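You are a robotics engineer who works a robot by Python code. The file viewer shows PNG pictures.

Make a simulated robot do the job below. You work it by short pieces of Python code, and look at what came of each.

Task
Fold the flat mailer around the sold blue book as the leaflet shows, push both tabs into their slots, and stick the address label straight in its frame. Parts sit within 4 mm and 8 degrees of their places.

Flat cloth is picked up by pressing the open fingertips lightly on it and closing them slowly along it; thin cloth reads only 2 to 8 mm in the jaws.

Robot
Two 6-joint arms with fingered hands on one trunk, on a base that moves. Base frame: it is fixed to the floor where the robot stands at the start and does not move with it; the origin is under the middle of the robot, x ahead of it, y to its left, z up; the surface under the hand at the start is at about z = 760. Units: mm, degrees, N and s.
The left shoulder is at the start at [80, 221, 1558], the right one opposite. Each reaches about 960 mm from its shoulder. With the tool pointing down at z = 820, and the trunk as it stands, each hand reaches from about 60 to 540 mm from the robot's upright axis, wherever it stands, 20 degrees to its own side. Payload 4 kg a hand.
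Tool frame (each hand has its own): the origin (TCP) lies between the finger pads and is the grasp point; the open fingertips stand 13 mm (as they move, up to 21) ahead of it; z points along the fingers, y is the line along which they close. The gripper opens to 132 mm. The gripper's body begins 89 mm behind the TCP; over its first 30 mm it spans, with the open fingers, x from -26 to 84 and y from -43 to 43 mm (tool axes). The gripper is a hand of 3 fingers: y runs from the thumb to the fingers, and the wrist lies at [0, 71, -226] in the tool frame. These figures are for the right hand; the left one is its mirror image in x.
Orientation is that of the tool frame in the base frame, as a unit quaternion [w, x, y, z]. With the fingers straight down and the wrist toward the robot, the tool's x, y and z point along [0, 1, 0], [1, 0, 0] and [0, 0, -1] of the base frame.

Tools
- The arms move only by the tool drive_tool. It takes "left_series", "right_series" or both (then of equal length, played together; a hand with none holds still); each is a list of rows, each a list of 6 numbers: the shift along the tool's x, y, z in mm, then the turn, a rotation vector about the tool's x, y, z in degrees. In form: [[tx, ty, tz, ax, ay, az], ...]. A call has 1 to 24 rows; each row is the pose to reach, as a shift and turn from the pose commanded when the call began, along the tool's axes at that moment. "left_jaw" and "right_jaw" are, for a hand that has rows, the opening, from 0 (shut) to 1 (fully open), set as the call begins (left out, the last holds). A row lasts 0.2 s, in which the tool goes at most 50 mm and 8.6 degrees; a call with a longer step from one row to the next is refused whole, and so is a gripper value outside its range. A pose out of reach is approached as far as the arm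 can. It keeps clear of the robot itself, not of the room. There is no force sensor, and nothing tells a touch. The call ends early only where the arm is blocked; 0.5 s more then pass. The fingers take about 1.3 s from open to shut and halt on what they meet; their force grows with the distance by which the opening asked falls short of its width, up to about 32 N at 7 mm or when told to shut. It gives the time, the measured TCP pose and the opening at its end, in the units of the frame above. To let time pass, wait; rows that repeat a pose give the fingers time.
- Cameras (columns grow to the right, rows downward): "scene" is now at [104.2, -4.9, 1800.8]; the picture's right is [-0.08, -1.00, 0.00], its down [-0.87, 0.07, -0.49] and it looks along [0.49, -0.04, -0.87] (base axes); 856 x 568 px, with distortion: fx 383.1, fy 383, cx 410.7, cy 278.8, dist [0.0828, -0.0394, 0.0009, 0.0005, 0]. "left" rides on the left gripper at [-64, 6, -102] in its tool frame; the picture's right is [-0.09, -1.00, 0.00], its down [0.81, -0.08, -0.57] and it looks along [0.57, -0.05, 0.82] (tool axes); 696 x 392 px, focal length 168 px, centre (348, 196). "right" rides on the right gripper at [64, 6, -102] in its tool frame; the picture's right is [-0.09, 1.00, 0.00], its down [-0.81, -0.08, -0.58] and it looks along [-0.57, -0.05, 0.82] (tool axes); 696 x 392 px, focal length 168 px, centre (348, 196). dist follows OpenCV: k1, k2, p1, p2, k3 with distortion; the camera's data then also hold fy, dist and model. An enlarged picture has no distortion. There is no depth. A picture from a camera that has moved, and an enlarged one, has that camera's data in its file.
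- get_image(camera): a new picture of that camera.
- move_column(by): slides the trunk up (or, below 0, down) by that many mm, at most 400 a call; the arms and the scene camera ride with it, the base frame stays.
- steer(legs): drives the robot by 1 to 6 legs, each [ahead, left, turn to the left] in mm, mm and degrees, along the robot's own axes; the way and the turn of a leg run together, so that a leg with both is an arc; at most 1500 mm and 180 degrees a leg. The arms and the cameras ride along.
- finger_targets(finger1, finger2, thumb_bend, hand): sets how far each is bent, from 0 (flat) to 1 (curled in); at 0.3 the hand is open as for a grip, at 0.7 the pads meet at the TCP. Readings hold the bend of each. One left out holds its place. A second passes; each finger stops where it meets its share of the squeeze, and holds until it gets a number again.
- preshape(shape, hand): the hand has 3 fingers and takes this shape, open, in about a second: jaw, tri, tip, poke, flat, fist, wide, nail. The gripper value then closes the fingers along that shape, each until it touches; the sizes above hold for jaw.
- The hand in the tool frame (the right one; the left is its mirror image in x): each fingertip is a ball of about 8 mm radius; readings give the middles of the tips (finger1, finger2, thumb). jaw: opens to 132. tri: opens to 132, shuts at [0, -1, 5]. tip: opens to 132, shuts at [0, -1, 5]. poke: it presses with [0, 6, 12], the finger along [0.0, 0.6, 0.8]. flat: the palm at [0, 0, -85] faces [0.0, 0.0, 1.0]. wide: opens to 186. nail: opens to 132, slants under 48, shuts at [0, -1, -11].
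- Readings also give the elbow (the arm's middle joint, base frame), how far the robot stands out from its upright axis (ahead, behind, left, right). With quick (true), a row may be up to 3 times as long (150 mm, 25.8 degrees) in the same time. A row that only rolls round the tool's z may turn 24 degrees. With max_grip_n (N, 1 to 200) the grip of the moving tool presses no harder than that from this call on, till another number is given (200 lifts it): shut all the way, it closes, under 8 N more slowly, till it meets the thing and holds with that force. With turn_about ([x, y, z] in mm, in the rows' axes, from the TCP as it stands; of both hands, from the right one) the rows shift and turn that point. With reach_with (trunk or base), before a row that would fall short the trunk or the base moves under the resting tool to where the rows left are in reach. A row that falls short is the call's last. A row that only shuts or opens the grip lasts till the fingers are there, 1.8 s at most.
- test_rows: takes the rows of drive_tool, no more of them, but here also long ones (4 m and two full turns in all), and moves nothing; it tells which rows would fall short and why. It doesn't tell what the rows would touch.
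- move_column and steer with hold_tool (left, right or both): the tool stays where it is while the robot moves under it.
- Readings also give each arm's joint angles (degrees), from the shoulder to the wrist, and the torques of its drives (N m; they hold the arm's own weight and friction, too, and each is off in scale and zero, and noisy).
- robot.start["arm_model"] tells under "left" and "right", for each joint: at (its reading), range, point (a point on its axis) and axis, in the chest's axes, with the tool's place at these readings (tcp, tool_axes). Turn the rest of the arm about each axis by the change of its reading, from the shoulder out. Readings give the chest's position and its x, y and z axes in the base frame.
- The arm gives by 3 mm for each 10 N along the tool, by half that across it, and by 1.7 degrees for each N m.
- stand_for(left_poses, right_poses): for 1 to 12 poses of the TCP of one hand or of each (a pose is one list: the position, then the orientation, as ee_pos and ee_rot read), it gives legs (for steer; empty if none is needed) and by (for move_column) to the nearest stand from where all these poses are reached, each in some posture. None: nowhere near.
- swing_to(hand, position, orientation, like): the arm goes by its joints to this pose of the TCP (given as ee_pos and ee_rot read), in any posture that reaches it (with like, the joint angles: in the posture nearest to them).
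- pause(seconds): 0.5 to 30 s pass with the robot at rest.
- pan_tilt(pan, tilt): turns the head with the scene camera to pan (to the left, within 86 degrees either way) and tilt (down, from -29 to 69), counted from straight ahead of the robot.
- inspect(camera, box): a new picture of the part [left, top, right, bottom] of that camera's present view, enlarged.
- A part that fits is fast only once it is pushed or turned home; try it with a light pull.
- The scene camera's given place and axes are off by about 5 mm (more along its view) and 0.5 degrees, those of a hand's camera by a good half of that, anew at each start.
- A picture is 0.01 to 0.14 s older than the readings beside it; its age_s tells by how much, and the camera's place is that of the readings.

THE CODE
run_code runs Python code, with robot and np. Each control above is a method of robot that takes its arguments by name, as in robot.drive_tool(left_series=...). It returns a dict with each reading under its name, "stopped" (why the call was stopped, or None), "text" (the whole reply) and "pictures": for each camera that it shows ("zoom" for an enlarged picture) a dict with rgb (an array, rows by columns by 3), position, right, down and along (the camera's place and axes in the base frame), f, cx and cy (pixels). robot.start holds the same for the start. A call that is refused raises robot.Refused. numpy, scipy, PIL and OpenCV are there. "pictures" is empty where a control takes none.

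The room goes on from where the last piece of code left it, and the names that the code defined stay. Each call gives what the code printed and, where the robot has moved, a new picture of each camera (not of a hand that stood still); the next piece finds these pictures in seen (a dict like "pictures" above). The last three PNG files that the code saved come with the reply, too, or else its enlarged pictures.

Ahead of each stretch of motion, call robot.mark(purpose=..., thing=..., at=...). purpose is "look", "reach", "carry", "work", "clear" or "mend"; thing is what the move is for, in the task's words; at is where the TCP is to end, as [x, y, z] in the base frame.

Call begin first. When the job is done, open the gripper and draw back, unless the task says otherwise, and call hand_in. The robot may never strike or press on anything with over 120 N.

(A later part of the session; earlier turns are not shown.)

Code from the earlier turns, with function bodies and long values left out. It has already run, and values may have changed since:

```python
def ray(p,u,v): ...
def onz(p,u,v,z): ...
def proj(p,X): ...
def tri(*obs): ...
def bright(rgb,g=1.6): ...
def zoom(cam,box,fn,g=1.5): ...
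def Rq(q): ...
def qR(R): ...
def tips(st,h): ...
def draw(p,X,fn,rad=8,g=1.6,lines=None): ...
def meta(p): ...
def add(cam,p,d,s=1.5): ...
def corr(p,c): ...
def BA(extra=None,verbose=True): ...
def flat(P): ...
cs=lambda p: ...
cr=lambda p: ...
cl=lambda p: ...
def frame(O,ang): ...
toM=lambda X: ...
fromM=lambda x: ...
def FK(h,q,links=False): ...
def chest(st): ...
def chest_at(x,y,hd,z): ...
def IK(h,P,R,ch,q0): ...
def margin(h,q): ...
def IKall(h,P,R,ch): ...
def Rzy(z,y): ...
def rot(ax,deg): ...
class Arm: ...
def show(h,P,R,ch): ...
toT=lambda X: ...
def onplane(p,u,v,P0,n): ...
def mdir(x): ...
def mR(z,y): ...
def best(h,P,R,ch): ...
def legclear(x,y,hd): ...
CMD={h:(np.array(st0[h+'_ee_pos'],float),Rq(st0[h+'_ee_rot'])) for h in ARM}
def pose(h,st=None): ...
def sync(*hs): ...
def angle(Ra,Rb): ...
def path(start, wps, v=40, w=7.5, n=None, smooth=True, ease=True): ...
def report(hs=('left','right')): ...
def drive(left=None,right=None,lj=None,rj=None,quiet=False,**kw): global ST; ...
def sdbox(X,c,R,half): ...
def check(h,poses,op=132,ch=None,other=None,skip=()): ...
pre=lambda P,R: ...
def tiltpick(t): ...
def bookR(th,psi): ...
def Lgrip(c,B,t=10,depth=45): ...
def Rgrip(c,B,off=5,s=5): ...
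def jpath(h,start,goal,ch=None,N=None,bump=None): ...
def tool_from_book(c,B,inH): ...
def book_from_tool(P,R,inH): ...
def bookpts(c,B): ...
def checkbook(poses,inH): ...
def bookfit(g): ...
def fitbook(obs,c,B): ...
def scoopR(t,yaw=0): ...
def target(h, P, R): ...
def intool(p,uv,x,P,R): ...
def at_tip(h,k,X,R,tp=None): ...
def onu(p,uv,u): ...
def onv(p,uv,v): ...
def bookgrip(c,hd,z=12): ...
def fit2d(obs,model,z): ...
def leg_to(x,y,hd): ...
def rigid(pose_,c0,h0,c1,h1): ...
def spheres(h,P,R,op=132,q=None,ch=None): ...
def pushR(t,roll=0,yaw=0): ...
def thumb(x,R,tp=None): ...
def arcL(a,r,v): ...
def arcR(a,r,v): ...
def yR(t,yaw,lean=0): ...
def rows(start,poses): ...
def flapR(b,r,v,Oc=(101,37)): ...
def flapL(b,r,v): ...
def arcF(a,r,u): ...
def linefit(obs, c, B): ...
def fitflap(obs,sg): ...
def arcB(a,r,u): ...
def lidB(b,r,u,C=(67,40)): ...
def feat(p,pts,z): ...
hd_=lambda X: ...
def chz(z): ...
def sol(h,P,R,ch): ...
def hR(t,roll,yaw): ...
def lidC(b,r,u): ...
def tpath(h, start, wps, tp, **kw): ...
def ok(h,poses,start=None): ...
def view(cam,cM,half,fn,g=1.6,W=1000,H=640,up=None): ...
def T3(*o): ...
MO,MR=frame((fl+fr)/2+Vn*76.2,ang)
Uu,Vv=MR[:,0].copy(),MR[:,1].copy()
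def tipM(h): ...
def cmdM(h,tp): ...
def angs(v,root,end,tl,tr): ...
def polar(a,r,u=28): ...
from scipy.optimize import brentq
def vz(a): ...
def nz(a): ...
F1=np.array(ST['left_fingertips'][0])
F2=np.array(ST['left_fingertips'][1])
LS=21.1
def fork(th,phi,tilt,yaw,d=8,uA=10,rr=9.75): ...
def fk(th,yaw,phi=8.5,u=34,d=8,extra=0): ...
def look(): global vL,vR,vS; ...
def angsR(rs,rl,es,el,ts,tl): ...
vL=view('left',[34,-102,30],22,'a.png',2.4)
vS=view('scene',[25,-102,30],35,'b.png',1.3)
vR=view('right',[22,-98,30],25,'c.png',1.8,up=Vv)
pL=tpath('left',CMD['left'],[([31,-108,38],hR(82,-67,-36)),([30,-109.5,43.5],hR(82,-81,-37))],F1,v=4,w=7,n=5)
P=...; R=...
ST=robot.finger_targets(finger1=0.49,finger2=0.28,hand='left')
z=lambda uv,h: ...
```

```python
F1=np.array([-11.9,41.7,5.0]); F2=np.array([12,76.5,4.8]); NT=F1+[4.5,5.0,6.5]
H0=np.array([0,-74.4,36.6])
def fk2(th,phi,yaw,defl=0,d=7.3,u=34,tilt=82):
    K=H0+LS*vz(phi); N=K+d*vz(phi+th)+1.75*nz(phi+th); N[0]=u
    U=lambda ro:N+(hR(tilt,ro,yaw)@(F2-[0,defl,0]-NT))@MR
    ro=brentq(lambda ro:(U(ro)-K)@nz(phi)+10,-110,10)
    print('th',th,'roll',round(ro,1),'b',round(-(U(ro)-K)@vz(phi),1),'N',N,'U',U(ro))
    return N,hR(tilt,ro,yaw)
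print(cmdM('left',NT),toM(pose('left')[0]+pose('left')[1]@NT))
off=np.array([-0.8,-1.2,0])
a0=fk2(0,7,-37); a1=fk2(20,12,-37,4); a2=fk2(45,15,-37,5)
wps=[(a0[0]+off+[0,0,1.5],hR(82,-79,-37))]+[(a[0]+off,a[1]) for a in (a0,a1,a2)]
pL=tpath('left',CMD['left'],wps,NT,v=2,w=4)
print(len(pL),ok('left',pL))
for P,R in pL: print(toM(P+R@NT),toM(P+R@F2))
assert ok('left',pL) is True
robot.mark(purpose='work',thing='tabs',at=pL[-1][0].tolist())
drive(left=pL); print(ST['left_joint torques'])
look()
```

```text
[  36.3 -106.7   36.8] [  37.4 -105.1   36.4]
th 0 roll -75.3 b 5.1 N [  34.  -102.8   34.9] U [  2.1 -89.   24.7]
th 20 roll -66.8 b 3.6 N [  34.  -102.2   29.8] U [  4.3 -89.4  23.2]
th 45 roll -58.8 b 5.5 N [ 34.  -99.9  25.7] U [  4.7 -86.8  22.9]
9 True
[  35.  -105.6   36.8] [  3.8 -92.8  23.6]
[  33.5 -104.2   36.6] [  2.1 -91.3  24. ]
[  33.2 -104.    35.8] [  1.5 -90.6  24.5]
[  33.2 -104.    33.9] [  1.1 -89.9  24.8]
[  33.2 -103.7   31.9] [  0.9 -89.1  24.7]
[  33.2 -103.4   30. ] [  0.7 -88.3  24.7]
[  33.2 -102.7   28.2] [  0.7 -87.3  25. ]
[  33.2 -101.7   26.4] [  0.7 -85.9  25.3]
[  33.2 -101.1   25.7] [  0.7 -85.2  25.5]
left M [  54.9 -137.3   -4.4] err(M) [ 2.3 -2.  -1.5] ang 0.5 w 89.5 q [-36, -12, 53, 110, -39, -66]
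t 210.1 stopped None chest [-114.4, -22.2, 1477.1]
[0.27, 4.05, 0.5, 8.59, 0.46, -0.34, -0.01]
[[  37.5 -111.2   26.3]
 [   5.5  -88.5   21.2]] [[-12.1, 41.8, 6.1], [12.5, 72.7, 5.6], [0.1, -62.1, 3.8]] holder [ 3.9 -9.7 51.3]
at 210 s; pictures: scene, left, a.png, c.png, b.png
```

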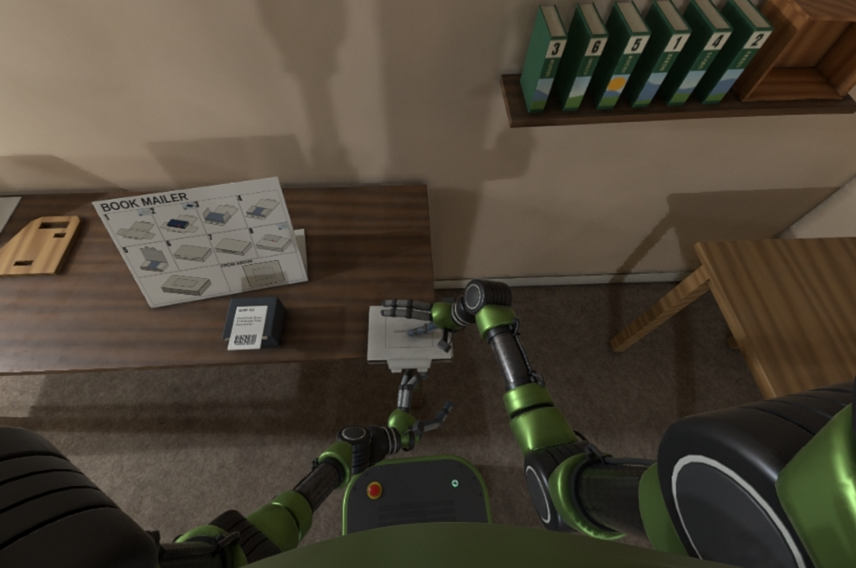

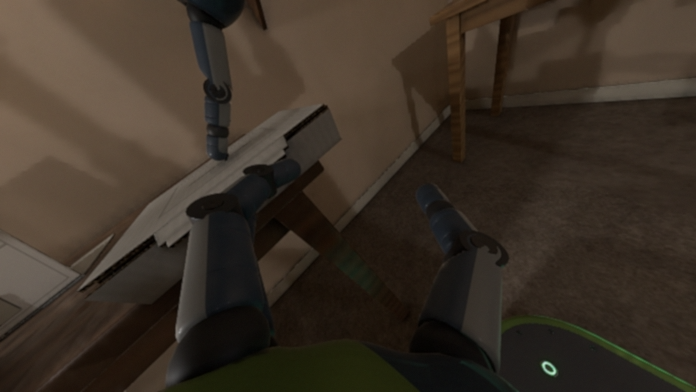

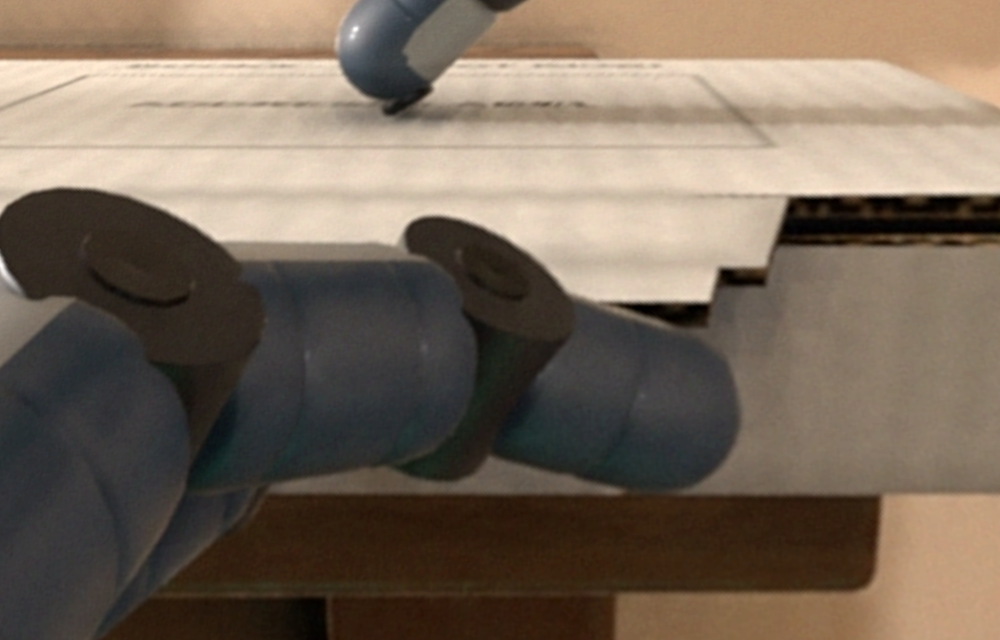

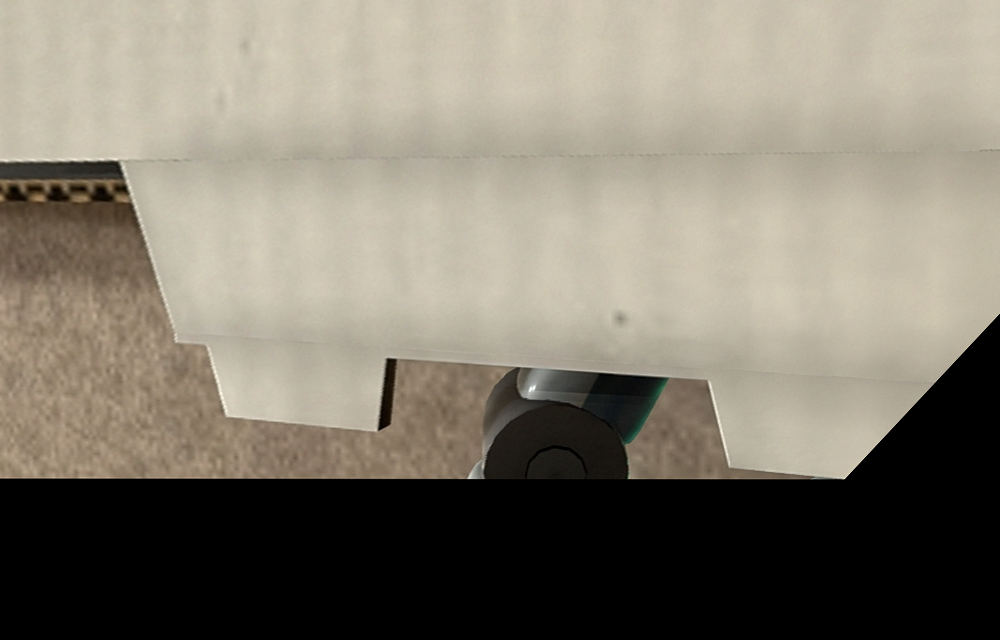

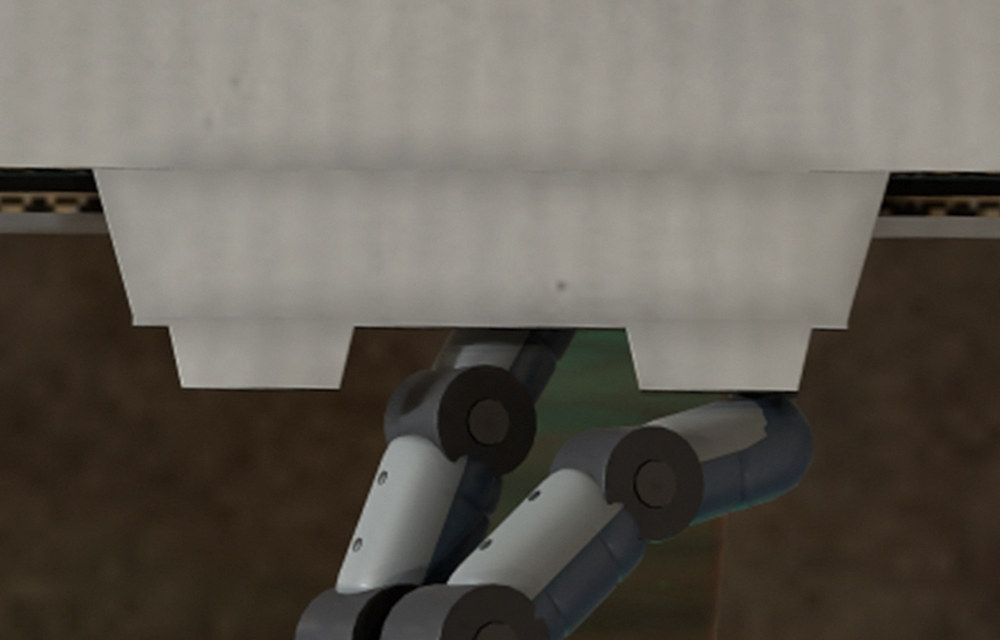

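```python
angs(vR,(120,161),(176,341),(227,416),(379,431))
print('rootR',T3((vS,890,171),(vL,786,197)),'endR',T3((vS,847,328),(vL,767,266)),'tipR',T3((vS,798,391),(vL,711,302)))
print('rootL',T3((vS,93,169),(vR,120,161)),'endL',T3((vS,133,325),(vR,176,341)),'tipL',T3((vS,181,387),(vR,227,416)),T3((vS,341,388),(vR,379,431)))
TT=np.array([0,-15,4.3]); FA=np.array([12,14.5,5.]); FB=np.array([-12,14.5,5.])
H0=np.array([0,-74.3,36.8])
def fk3(th,phi,yaw,d,rT=8.5,rU=8.7,uA=-52,tilt=84,v=True):
    K=H0+LS*vz(phi); T=K+d*vz(phi+th)+rT*nz(phi+th)
    U=lambda ro:T+(hR(tilt,ro,yaw)@(FA-TT))@MR
    ro=brentq(lambda ro:(U(ro)-K)@nz(phi)+rU,-140,-20); T[0]+=uA-U(ro)[0]
    B=T+(hR(tilt,ro,yaw)@(FB-TT))@MR
    if v: print('th',th,'roll',round(ro,1),'b',round(-(U(ro)-K)@vz(phi),1),'T',T,'U',U(ro),'f1 over strip',round((B-K)@nz(phi),1))
    return T,hR(tilt,ro,yaw)
S=[fk3(0,7,-48,11.5,11,11),fk3(0,7,-48,11.5,9.75,9.75),fk3(25,14,-47,10),fk3(60,12,-46,8.5),fk3(90,10,-43,8),fk3(115,8,-38,7.5)]
for T,R in S: print(sol('left',*thumb(T,R,TT),chest(ST)))
```

```text
root [-56.2 -74.1  42.8] end [-50.1 -95.5  40.4] tip [ -43.2 -104.2   39.5] [ -21.1 -104.1   40.4] strip (np.float64(6.3), np.float64(21.5)) tab (np.float64(2.9), np.float64(8.6))
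rootR (array([ 53.9, -73.8,  37.6]), [0.9, 0.9]) endR (array([ 47.7, -96.1,  35. ]), [0.9, 0.9]) tipR (array([  40.8, -105. ,   33.8]), [0.9, 0.9])
rootL (array([-57. , -74.4,  41.7]), [0.4, 0.4]) endL (array([-51.4, -96.2,  38.5]), [0.5, 0.5]) tipL (array([ -44.7, -105. ,   37.4]), [0.5, 0.5]) (array([ -22.5, -105.1,   37.6]), [0.6, 0.6])
th 0 roll -106.9 b 3.4 T [ -34.4 -108.    43.7] U [-52.  -90.6  23.7] f1 over strip 10.8
th 0 roll -100.8 b 5.4 T [ -33.3 -107.8   42.5] U [-52.  -88.7  25.2] f1 over strip 12.9
th 25 roll -80.3 b 7.7 T [ -30.8 -107.9   32. ] U [-52.  -85.2  25.1] f1 over strip 14.4
th 60 roll -69.1 b 11.1 T [ -30.3 -105.6   27. ] U [-52.  -82.3  26.2] f1 over strip 14.1
th 90 roll -61.9 b 14.1 T [ -29.5 -102.1   23.8] U [-52.  -79.7  27. ] f1 over strip 13.1
th 115 roll -59.4 b 16.2 T [-27.9 -98.2  22.9] U [-52.  -77.9  27.5] f1 over strip 12.5
(15, [9, 2, 33, 86, -100, -38])
(17, [9, 0, 38, 84, -98, -40])
(27, [8, -5, 49, 77, -88, -49])
(34, [6, -8, 55, 74, -81, -54])
(41, [4, -10, 59, 74, -74, -57])
(49, [0, -13, 62, 78, -66, -57])
at 210 s; pictures: none, as the robot has not moved
```

```python
TI=81
T0,R0_=fk3(0,7,-48,11.5,11,11,tilt=TI)
pre=thumb(T0+[-6,-24,0],R0_,TT)
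pL=path(CMD['left'],[(fromM([40,-146,2]),hR(81,-66,-39)),(fromM([-10,-140,22]),hR(81,-88,-44)),pre],v=22,w=7)
print(len(pL),ok('left',pL))
check('left',pL[4:],13,other=([CMD['right']],132))
for P,R in pL: print(toM(P+R@TT).round(),toM(P+R@FA).round(),toM(P+R@FB).round(),toM(P+R@[-12,47,-33]).round())
assert ok('left',pL) is True
robot.mark(purpose='mend',thing='tabs',at=pL[-1][0].tolist())
drive(left=pL,lj=0.1); print(ST['left_joint torques'],ST['left_shape'])
def look(u=-35):
    global vL,vR,vS
    print(toM(tips(ST,'left')),ST['left_fingertips'],'holder',tipM('right'))
    vL=view('left',[u,-100,32],45,'a.png',2.0)
    vR=view('right',[u,-92,33],45,'c.png',1.8,up=Vv)
    vS=view('scene',[0,-95,35],75,'b.png',1.3)
look()
```

```text
th 0 roll -107.4 b 2.5 T [ -33.7 -108.    43.7] U [-52.  -91.4  23.6] f1 over strip 10.5
8 True
left 4 rows; margin (15, 3, [12, -5, 45, 84, -100, -31]) jump 8 end [12, -5, 45, 84, -100, -31] {'table': (58, 3, 0), 'book': (23, 3, 5), 'strip': (-4, 2, 5), 'hand': (96, 1, (5, 10))}
[  59. -148.   -8.] [  35. -127.   -5.] [  45. -132.   16.] [   1. -142.   36.]
[  46. -154.   -1.] [  22. -133.   -2.] [  31. -136.   20.] [ -16. -144.   37.]
[  31. -154.    7.] [   7. -133.    2.] [  14. -134.   25.] [ -34. -140.   39.]
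[  14. -150.   15.] [  -9. -130.    7.] [  -4. -129.   30.] [ -53. -134.   40.]
[  -1. -146.   24.] [ -23. -126.   11.] [ -21. -124.   35.] [ -70. -128.   41.]
[ -17. -141.   32.] [ -38. -123.   16.] [ -37. -118.   40.] [ -87. -121.   42.]
[ -33. -135.   40.] [ -52. -118.   21.] [ -53. -111.   44.] [-103. -114.   42.]
[ -40. -132.   44.] [ -58. -115.   24.] [ -60. -108.   46.] [-110. -111.   43.]
left M [ -52.2 -124.    39.1] err(M) [ 0.7  0.7 -0.9] ang 0.3 w 12.4 q [13, -6, 45, 84, -100, -32]
t 212.4 stopped None chest [-112.7, -21.9, 1477.5]
[0.36, 2.01, 0.63, 4.2, 0.52, -0.83, -0.07] jaw
[[ -58.7 -106.8   46. ]
 [ -57.3 -114.4   22. ]
 [ -39.  -131.7   42.5]] [[-12.7, 13.9, 5.6], [12.5, 15.0, 5.3], [0.5, -15.1, 4.1]] holder [  7.  -11.3  49.6]
at 212 s; pictures: scene, left, a.png, c.png, b.png
```

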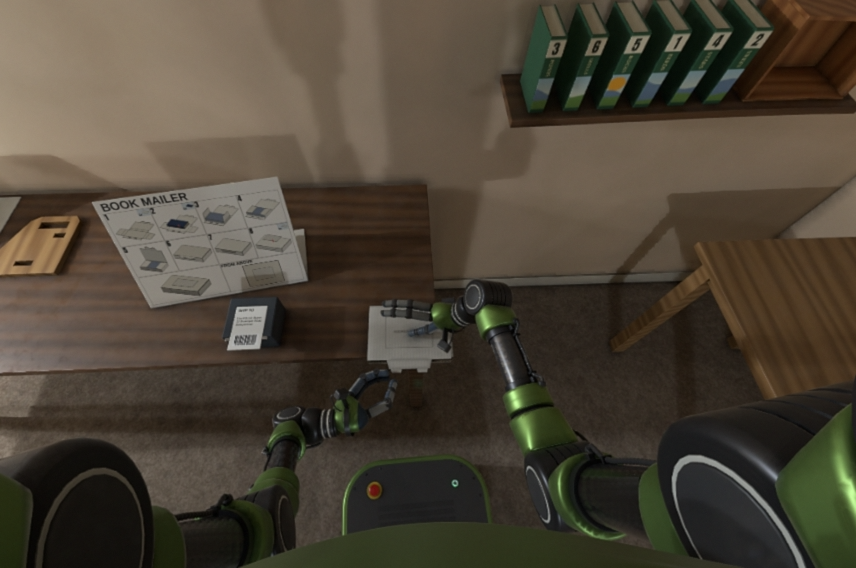

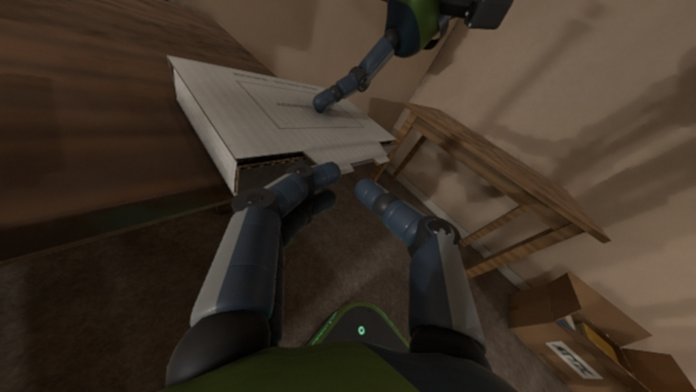

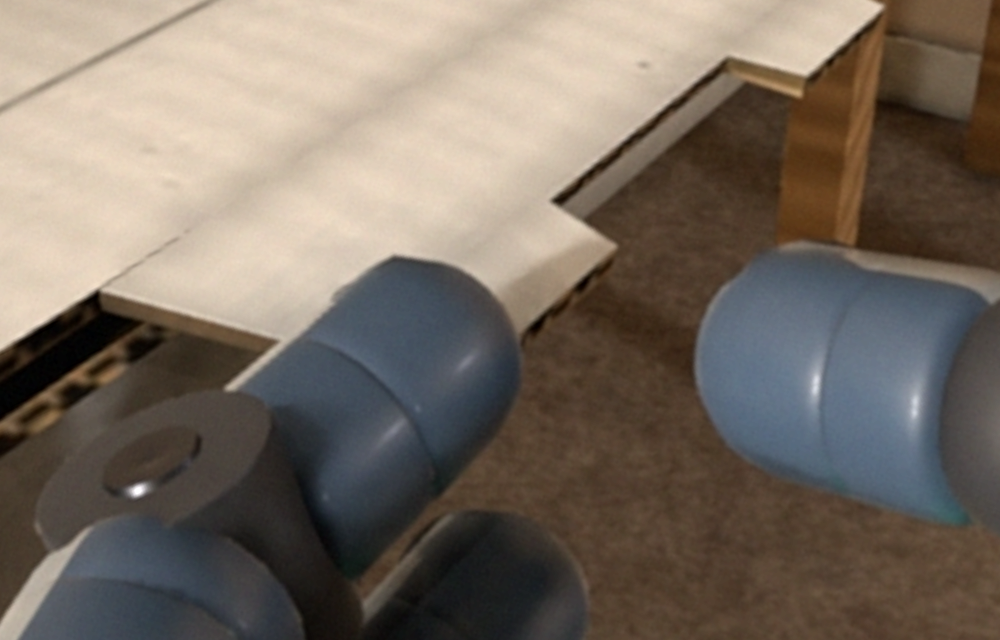

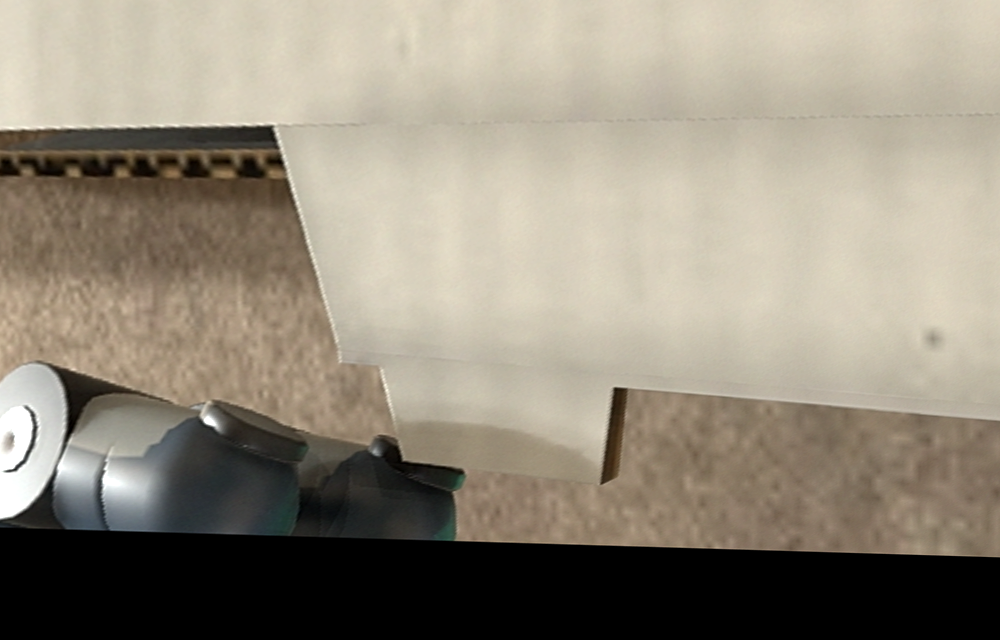

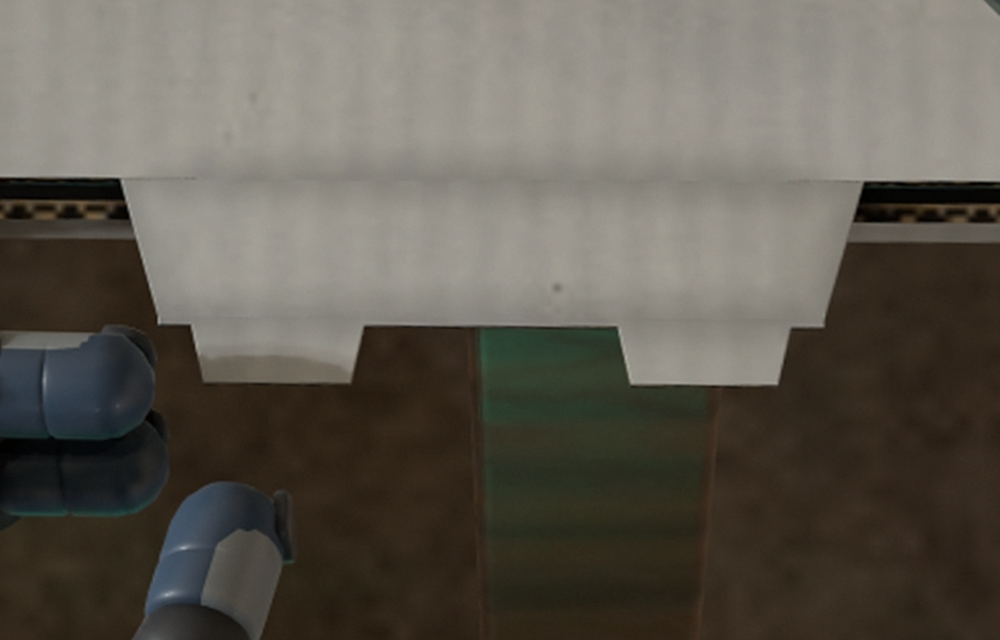

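```python
print('rootL',T3((vS,122,178),(vL,100,291)),T3((vS,122,178),(vR,273,126)))
print('tabL rootR',T3((vS,364,325),(vL,552,201)),'tipR',T3((vS,351,383),(vL,617,245)),T3((vS,351,383),(vR,602,485)))
print('tabR rootL',T3((vS,619,326),(vL,727,57)),'tipL',T3((vS,631,385),(vL,805,78)))
print('endL',toM(onz(vS,158,323,760+35.5)))
print('f1',T3((vS,101,387),(vL,402,375)),'thumb',T3((vS,221,535),(vL,815,362)),'f2',T3((vS,115,463),(vL,482,615)))
```

```text
rootL (array([-57. , -73.3,  37.8]), [0.1, 0.1]) (array([-56.7, -74.2,  39.6]), [0.2, 0.2])
tabL rootR (array([-20.3, -96.2,  36. ]), [0.2, 0.2]) tipR (array([ -22.3, -104.8,   34.9]), [0.0, 0.0]) (array([ -22.1, -105.2,   35.8]), [0.2, 0.2])
tabR rootL (array([ 17.8, -96.2,  35.8]), [0.0, 0.0]) tipL (array([  19.6, -105.1,   34.8]), [0.1, 0.1])
endL [-51.3 -95.5  35.5]
f1 (array([ -59.2, -107.5,   43.7]), [0.4, 0.4]) thumb (array([ -40.9, -131.2,   43.6]), [0.6, 0.6]) f2 (array([ -58.3, -113.4,   21.8]), [0.1, 0.1])
at 212 s; pictures: none, as the robot has not moved
```

```python
H0=np.array([0,-73.7,36.4]); off=np.array([0.3,0.3,0.8])
S=[fk3(0,5.5,-48,11,10.8,10.5,tilt=TI),fk3(0,5.5,-48,11,9.4,9.4,tilt=TI),fk3(22,11,-46,9.8,8.2,8.2,tilt=TI),fk3(48,11,-44,8.6,8,8,tilt=TI)]
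pA=tpath('left',CMD['left'],[(S[0][0]+off+[-3,-11,0.3],R0_),(S[0][0]+off,S[0][1])],TT,v=6,n=5)
pB=tpath('left',pA[-1],[(T+off,R) for T,R in S[1:]],TT,v=2.5,w=5)
print(len(pA),len(pB),ok('left',pA+pB))
for P,R in pA+pB: print(toM(P+R@TT),toM(P+R@FA),toM(P+R@FB))
assert ok('left',pA+pB) is True
robot.mark(purpose='work',thing='tabs',at=pB[-1][0].tolist())
drive(left=pA+pB); print(ST['left_joint torques'])
look()
```

```text
th 0 roll -106.6 b 3.9 T [ -33.6 -106.7   44.1] U [-52.  -89.8  24.3] f1 over strip 11.4
th 0 roll -100.6 b 5.9 T [ -32.6 -106.6   42.7] U [-52.  -88.   25.6] f1 over strip 13.2
th 22 roll -82.6 b 7.6 T [ -30.2 -107.1   33.9] U [-52.  -85.3  25.8] f1 over strip 14.8
th 48 roll -72.7 b 9.6 T [ -29.4 -105.7   29.1] U [-52.  -83.5  26.4] f1 over strip 14.7
5 8 True
[ -38.9 -128.5   44.3] [ -57.2 -111.9   24.2] [ -59.4 -104.1   46.8]
[ -37.4 -122.    45. ] [ -55.7 -105.4   24.9] [-57.8 -97.7  47.5]
[ -35.8 -115.6   45.2] [-54.1 -99.   25.1] [-56.2 -91.3  47.7]
[ -34.1 -109.3   45.1] [-52.5 -92.5  25.2] [-54.4 -84.9  47.9]
[ -33.3 -106.4   44.9] [-51.7 -89.5  25.1] [-53.6 -82.   47.8]
[ -32.8 -106.3   44.3] [-51.7 -88.7  25.7] [-52.8 -81.9  48.8]
[ -32.1 -106.3   43. ] [-51.8 -87.3  26.6] [-51.5 -82.1  50. ]
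[ -31.4 -106.5   40.8] [-51.9 -86.5  26.8] [-50.3 -82.7  50.4]
[ -30.7 -106.7   38.3] [-51.9 -85.9  26.7] [-48.9 -83.5  50.4]
[ -30.1 -106.8   35.7] [-51.8 -85.3  26.5] [-47.5 -84.4  50.1]
[ -29.6 -106.6   33.3] [-51.7 -84.6  26.7] [-46.1 -85.1  50. ]
[ -29.2 -105.8   31. ] [-51.7 -83.6  27. ] [-44.7 -85.4  49.9]
[ -29.1 -105.4   29.9] [-51.7 -83.2  27.2] [-44.1 -85.5  49.8]
left M [ -41.3 -100.8   32.9] err(M) [ 0.5 -2.8 -2.1] ang 0.9 w 13.2 q [5, -10, 59, 75, -80, -47]
t 215.5 stopped None chest [-111.8, -21.3, 1478.3]
[0.21, 6.19, 0.23, 11.1, 1.55, -0.95, -0.79]
[[ -42.7  -88.2   47.9]
 [ -50.6  -85.3   24.6]
 [ -28.7 -108.9   28.1]] [[-12.7, 13.9, 5.6], [12.1, 14.6, 5.9], [-0.1, -15.3, 3.8]] holder [ 3.9 -8.9 49.4]
at 215 s; pictures: scene, left, a.png, c.png, b.png
```

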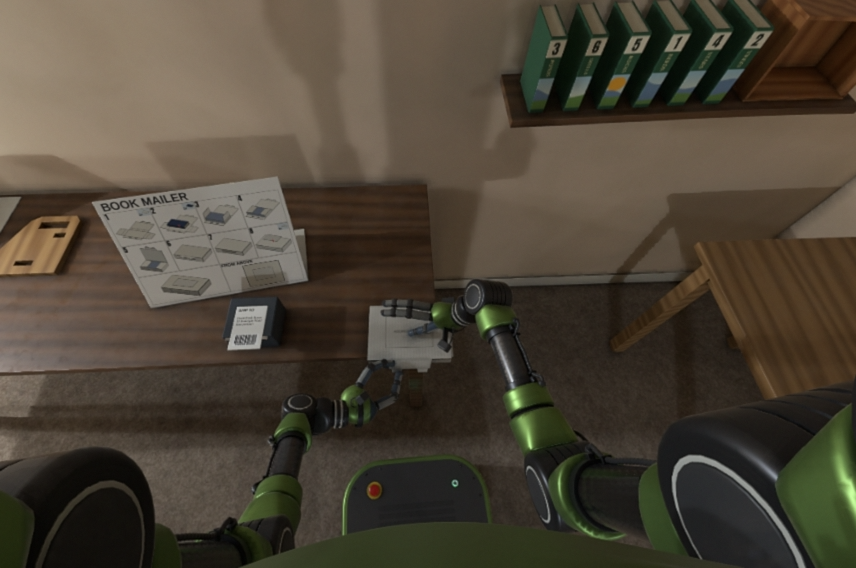

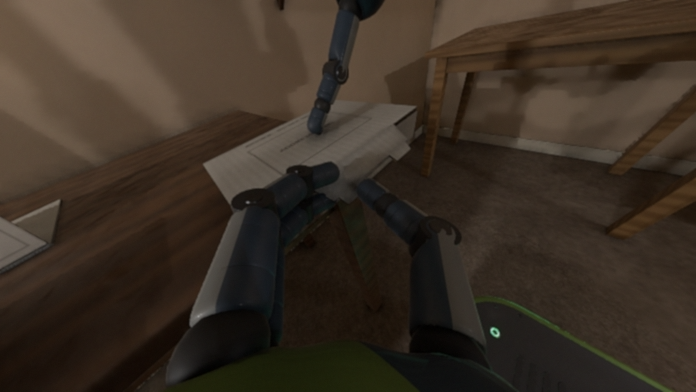

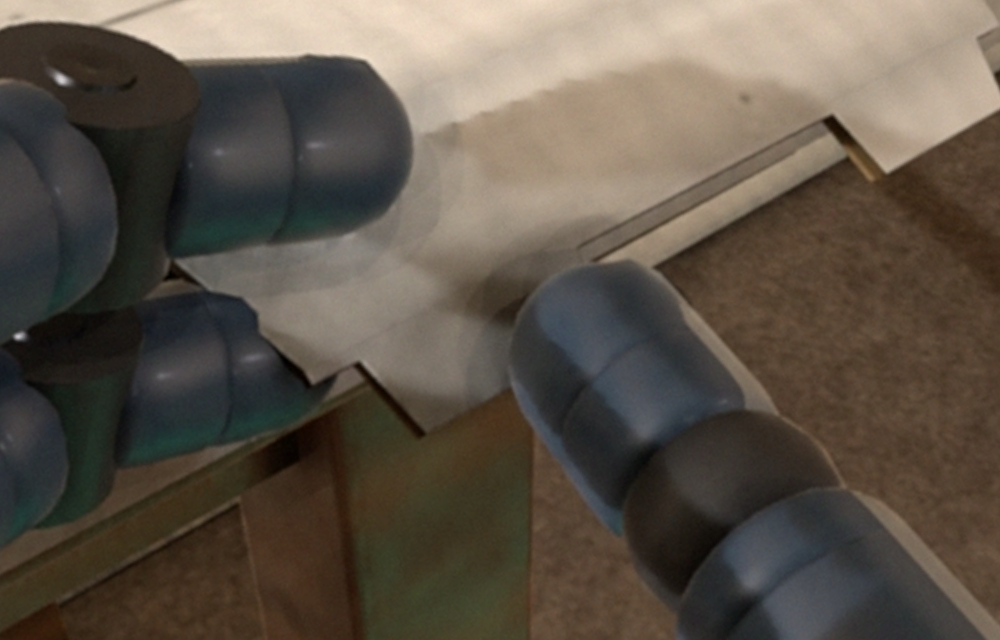

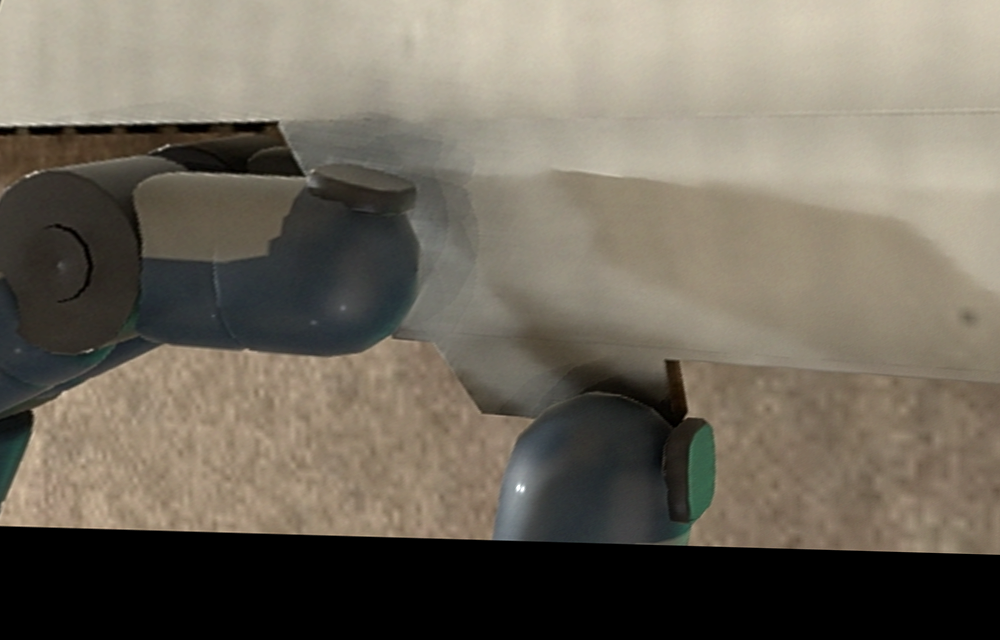

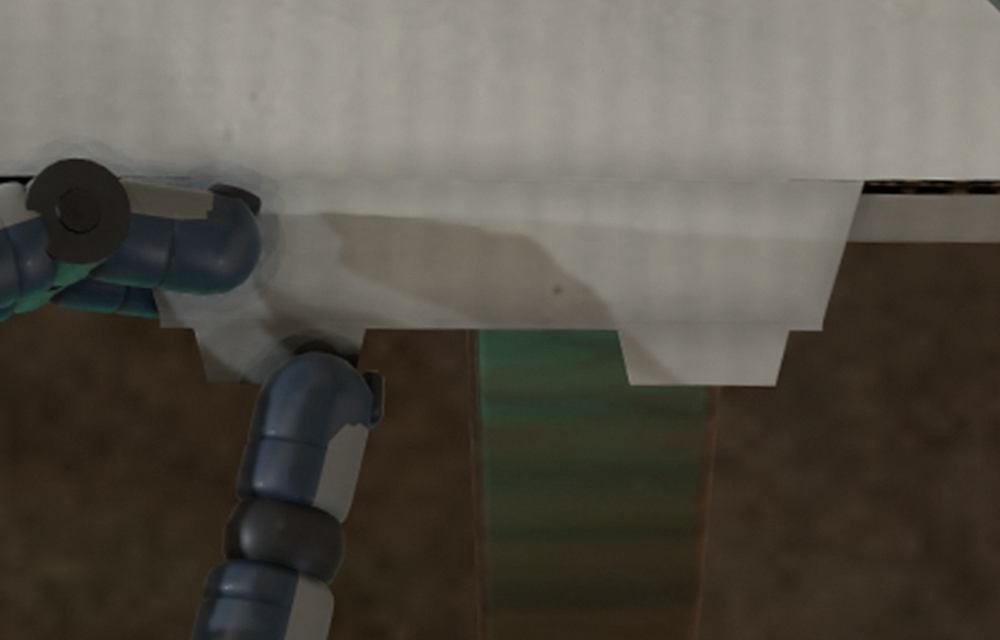

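```python
def ang2(p,q): return (round(float(np.degrees(np.arctan2(p[2]-q[2],p[1]-q[1]))),1),round(float(np.hypot(p[2]-q[2],p[1]-q[1])),1))
e=T3((vS,161,327),(vL,310,384)); r=T3((vS,194,328),(vL,358,361)); t=T3((vS,209,382),(vL,425,433))
print('endL',e,'tabroot',r,'tip',t,ang2(r[0],t[0]))
r=T3((vS,618,330),(vL,832,115)); t=T3((vS,630,384),(vL,887,174)); print('R',r,t,ang2(r[0],t[0]))
print('root',toM(onz(vS,863,180,760+38.2)))
print('thumb',T3((vS,314,405),(vL,603,355)))
```

```text
endL (array([-51.4, -94.1,  29.6]), [0.3, 0.3]) tabroot (array([-46.4, -94.3,  29.5]), [0.3, 0.3]) tip (array([ -44.3, -101.2,   24.3]), [0.3, 0.3]) (36.5, 8.6)
R (array([ 17.7, -94.6,  29.4]), [0.3, 0.3]) (array([  19.5, -101.8,   24.5]), [0.1, 0.1]) (34.3, 8.7)
root [ 54.6 -74.1  38.2]
thumb (array([ -28. , -106.3,   28.1]), [0.1, 0.1])
at 215 s; pictures: none, as the robot has not moved
```

```python
Uc=cmdM('left',FA); print(Uc)
pL=tpath('left',CMD['left'],[(Uc+[0,0,0.5],hR(TI,-55,-42))],FA,w=4,n=6)
for P,R in pL: print(toM(P+R@TT),toM(P+R@FA),toM(P+R@FB))
assert ok('left',pL) is True
drive(left=pL,lj=0.05); print(ST['left_joint torques'])
look()
```

```text
[-51.7 -83.2  27.2]
[ -29.  -105.5   28.9] [-51.7 -83.2  27.2] [-43.5 -86.1  49.6]
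[ -29.1 -105.6   27.1] [-51.7 -83.2  27.3] [-42.6 -87.   49.2]
[ -29.2 -105.6   25.2] [-51.7 -83.2  27.4] [-41.6 -87.9  48.7]
[ -29.4 -105.5   23.4] [-51.7 -83.2  27.5] [-40.7 -88.8  48.1]
[ -29.7 -105.4   21.6] [-51.7 -83.2  27.6] [-39.8 -89.7  47.4]
[ -29.8 -105.3   20.8] [-51.7 -83.2  27.7] [-39.4 -90.1  47.1]
left M [ -38.8 -102.1   29.3] err(M) [ 2.1 -2.9 -0.6] ang 0.5 w 6.5 q [1, -14, 66, 70, -68, -55]
t 217.2 stopped None chest [-112.2, -21.6, 1478.5]
[1.41, 6.08, 0.28, 11.61, 1.38, 0.98, 0.01]
[[ -33.  -101.8   40.9]
 [ -45.   -95.9   20.6]
 [ -32.7 -106.1   23.7]] [[-12.3, 3.5, 2.3], [12.0, 2.3, 1.7], [0.3, -9.0, 2.0]] holder [ 5.4 -8.  50.7]
at 217 s; pictures: scene, left, a.png, c.png, b.png
```

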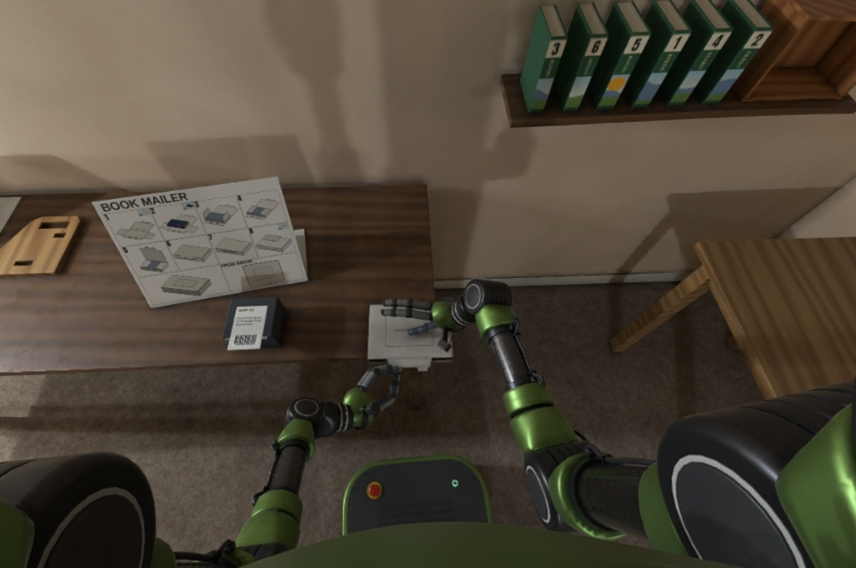

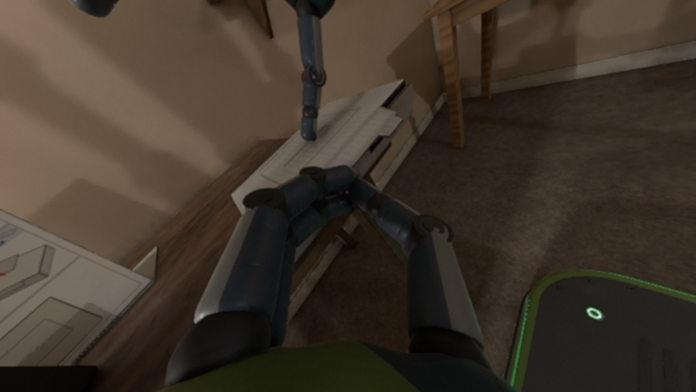

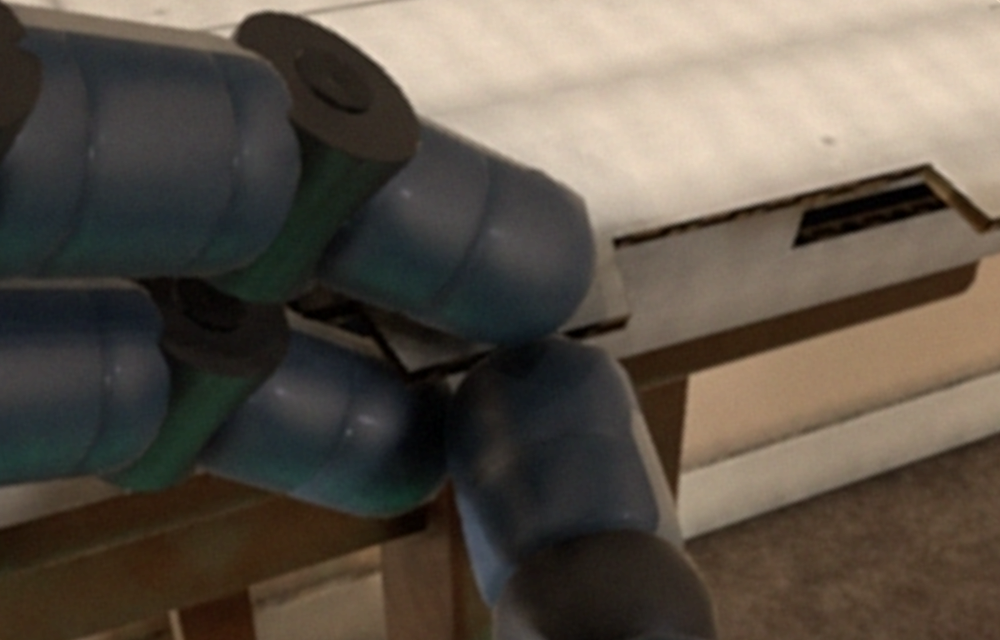

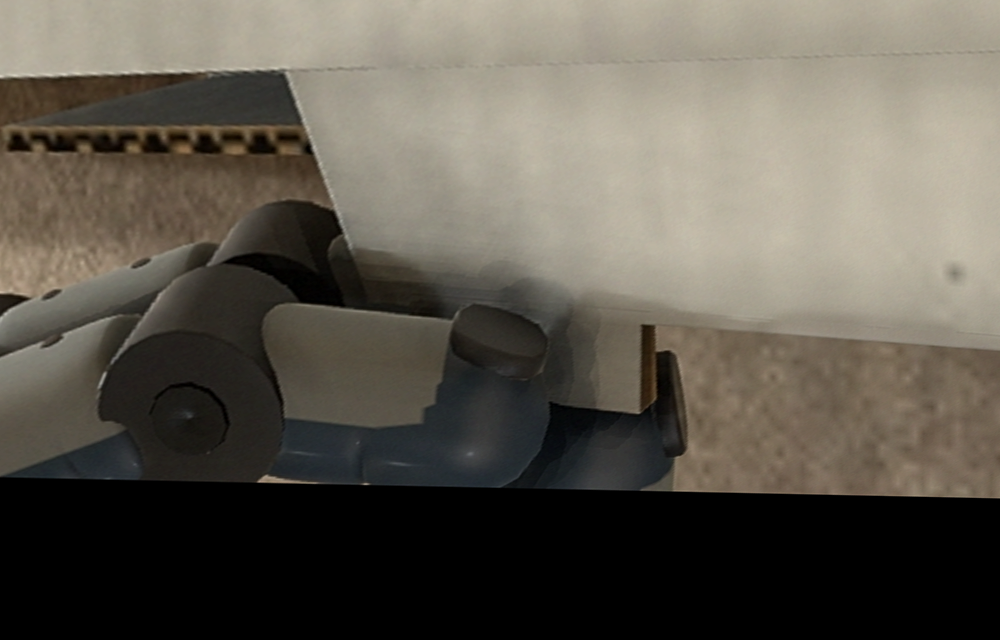

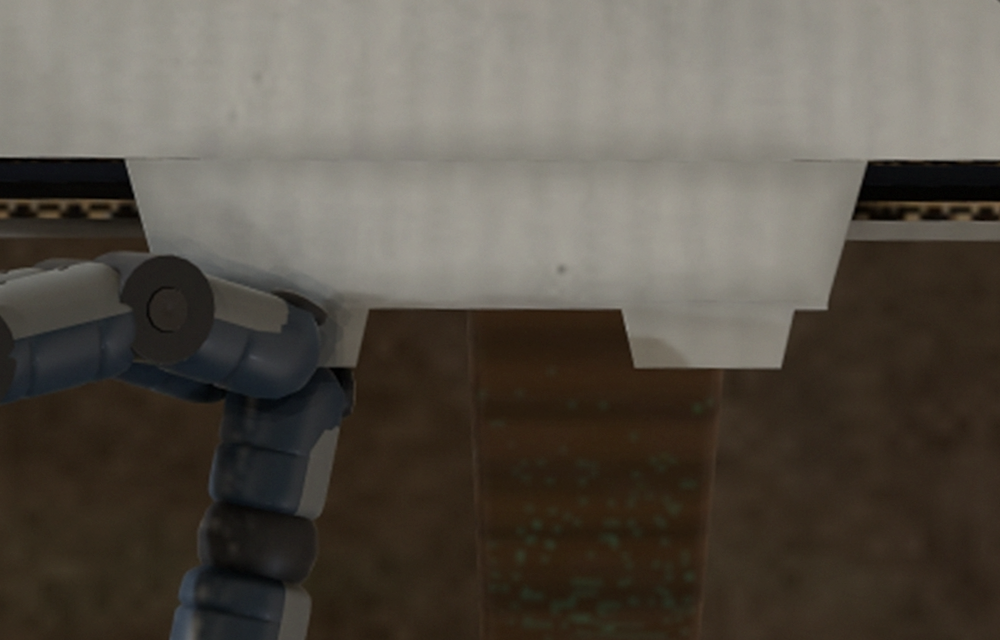

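```python
r=T3((vS,621,309),(vL,932,166)); t=T3((vS,635,367),(vL,988,221)); print('R',r,t,ang2(r[0],t[0]))
r=T3((vS,370,308),(vL,612,239)); t=T3((vS,357,367),(vL,628,317)); print('L',r,t,ang2(r[0],t[0]))
print('root',toM(onz(vS,867,160,760+38.2)),toM(onz(vS,126,158,760+38.2)))
print(ST['text'][:1500])
vS3=view('scene',[0,-10,35],150,'b.png',1.3)
vL3=view('left',[20,-85,25],80,'a.png',2.2)
```

```text
R (array([ 18.5, -93. ,  32.7]), [0.5, 0.5]) (array([  20.4, -100.9,   29.6]), [0.2, 0.2]) (21.7, 8.5)
L (array([-19.5, -92.4,  32.6]), [0.1, 0.1]) (array([ -21.7, -100.4,   28.9]), [0.2, 0.2]) (24.8, 8.8)
root [ 55.3 -70.9  38.2] [-56.3 -70.3  38.2]
time_s: 217.2
left_ee_pos: [255.6, -110.9, 789.3]
left_ee_rot: [0.63, 0.574, 0.498, -0.16]
left_grip_width: 6.5
left_shape: jaw
left_bend: [0.72, 0.73, 0.68]
left_fingertips: [[-12.3, 3.5, 2.3], [12.0, 2.3, 1.7], [0.3, -9.0, 2.0]]
left_joint angles: [1.2, -14.5, 0.0, 66.1, 69.9, -68.0, -55.0]
left_joint torques: [1.41, 6.08, 0.28, 11.61, 1.38, 0.98, 0.01]
left_elbow: [-24.7, 177.6, 1104.3]
right_ee_pos: [337.9, -162.8, 882.2]
right_ee_rot: [0.138, 0.19, 0.808, 0.541]
right_grip_width: 131.3
right_shape: wide
right_bend: [0.3, 0.3, 0.29]
right_fingertips: [[11.6, 74.0, 5.0], [-12.3, 74.0, 5.3], [-0.2, -75.6, 3.9]]
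right_joint angles: [-7.2, -1.7, 0.0, 86.2, 27.2, -76.6, -78.3]
right_joint torques: [-0.22, -1.66, 0.19, 0.82, -2.56, -1.72, -0.01]
right_elbow: [-78.2, -264.3, 1104.1]
left joints allow a turn about the tool's z of: [70.0, -70.0]
trunk travel left (down, up): [-731.0, 109.0]
robot x, y, heading: [-114.2, -22.8, -18.0]
stands out: [497.0, 290.0, 295.0, 300.0]
chest position: [-112.2, -21.6, 1478.5]
chest axes: [[0.9519, -0.3064, 0.0006], [0.3064, 0.9519, -0.0006], [-0.0004, 0.0007, 1.0]]
head pan, tilt: [-4.5, 60.6]
at 217 s; pictures: b.png, a.png
```

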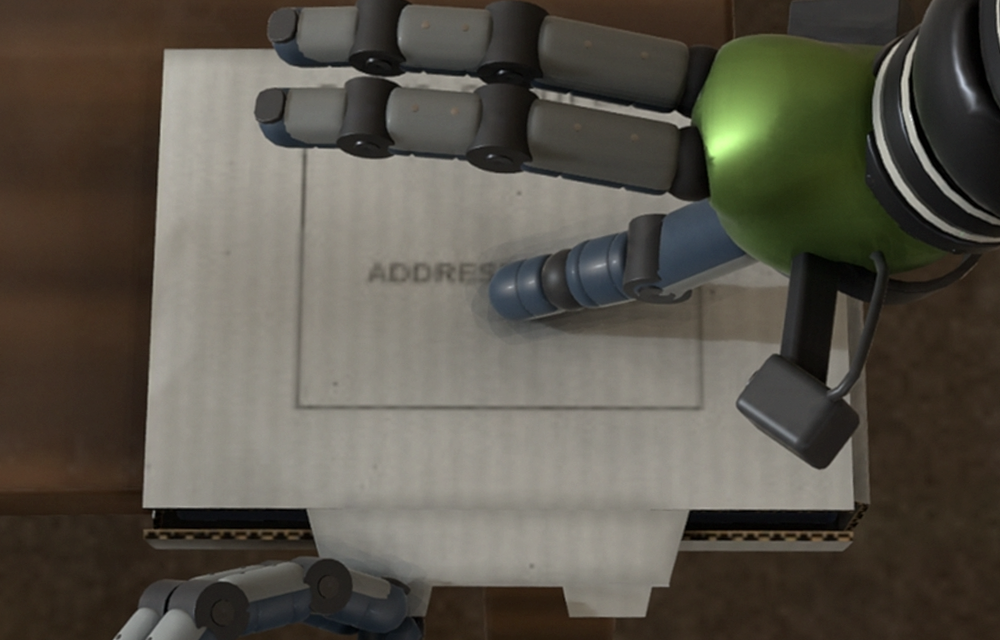

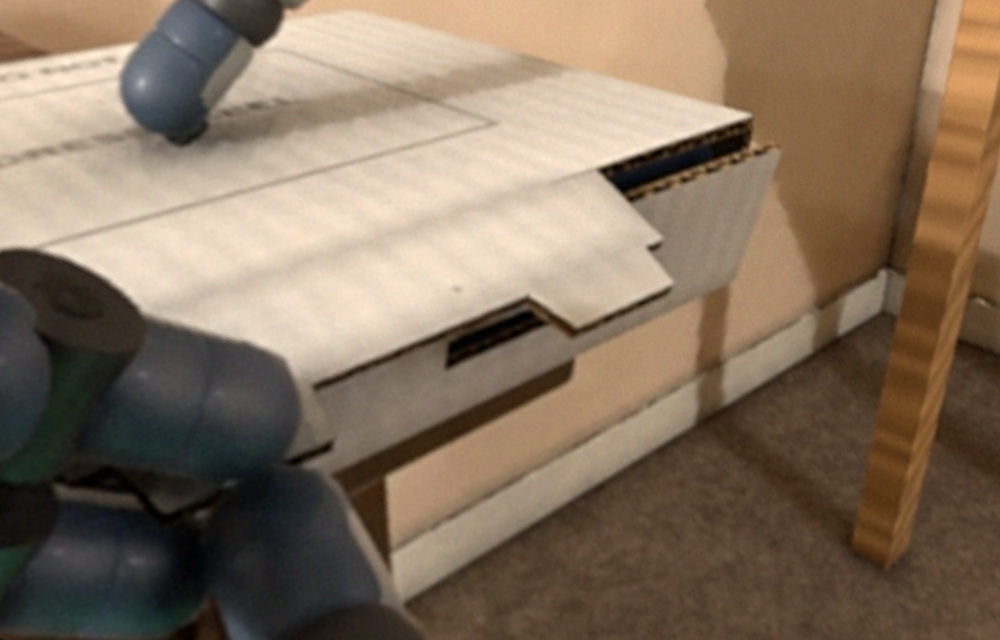

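```python
Uc=cmdM('left',FA); print(Uc)
w1=(Uc+[-1,-13,-2.5],hR(TI,-60,-42)); w2=(np.array([-51,-103,23.5]),hR(TI,-90,-45)); w3=(np.array([-50,-101,23.3]),hR(TI,-107,-46))
pL=tpath('left',CMD['left'],[w1+(5,),w2,w3],FA,v=6,w=7.5)
for P,R in pL: print(toM(P+R@TT),toM(P+R@FA),toM(P+R@FB))
assert ok('left',pL) is True
robot.mark(purpose='mend',thing='tabs',at=pL[-1][0].tolist())
drive(left=pL,lj=0.11); print(ST['left_joint torques'],ST['right_joint torques']); report(['right'])
look()
```

```text
[-51.7 -83.2  27.7]
[ -30.1 -108.6   20.7] [-52.1 -86.5  27. ] [-40.  -93.1  46.7]
[ -30.4 -114.    20.7] [-52.7 -91.8  26. ] [-41.1 -98.   46.1]
[ -30.3 -117.9   20.9] [-52.8 -95.8  25.2] [ -41.6 -101.4   45.7]
[ -29.4 -120.5   24. ] [-52.2 -98.3  24.7] [ -42.8 -102.2   46.4]
[ -28.8 -122.4   27.6] [ -51.7 -100.5   24.2] [ -44.3 -102.5   46.9]
[ -28.6 -123.4   31.2] [ -51.2 -102.2   23.8] [ -46.  -102.    47.2]
[ -29.2 -123.2   34.9] [ -51.  -103.    23.5] [ -48.  -100.7   47.2]
[ -29.9 -121.5   38.4] [ -50.8 -102.7   23.4] [-49.9 -98.3  47. ]
[ -30.6 -118.7   41.8] [ -50.2 -101.7   23.3] [-51.6 -95.1  46.3]
[ -31.1 -117.1   43.3] [ -50.  -101.    23.3] [-52.3 -93.5  46. ]
left M [ -43.7 -107.5   39.5] err(M) [ 0.9  2.7 -0.1] ang 0.4 w 14.8 q [8, -5, 44, 89, -96, -31]
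t 220.0 stopped None chest [-112.6, -22.9, 1478.4]
[-0.01, 3.09, 0.82, 3.99, 0.33, -0.93, -0.22] [0.04, -0.32, -0.45, 0.44, -2.32, -1.16, -0.2]
right M [-19.3  -7.1 120.5] err(M) [-0.9  2.6  6.5] ang 0.9 w 131.3 q [-7, -2, 86, 27, -77, -78]
t 220.0 stopped None chest [-112.6, -22.9, 1478.4]
[[ -51.3  -90.2   45.2]
 [ -49.5  -96.9   22.7]
 [ -28.8 -115.5   43.8]] [[-11.6, 14.9, 5.6], [11.9, 15.9, 5.8], [0.0, -16.9, 4.5]] holder [ 6.  -8.5 49.2]
at 220 s; pictures: scene, left, a.png, c.png, b.png
```

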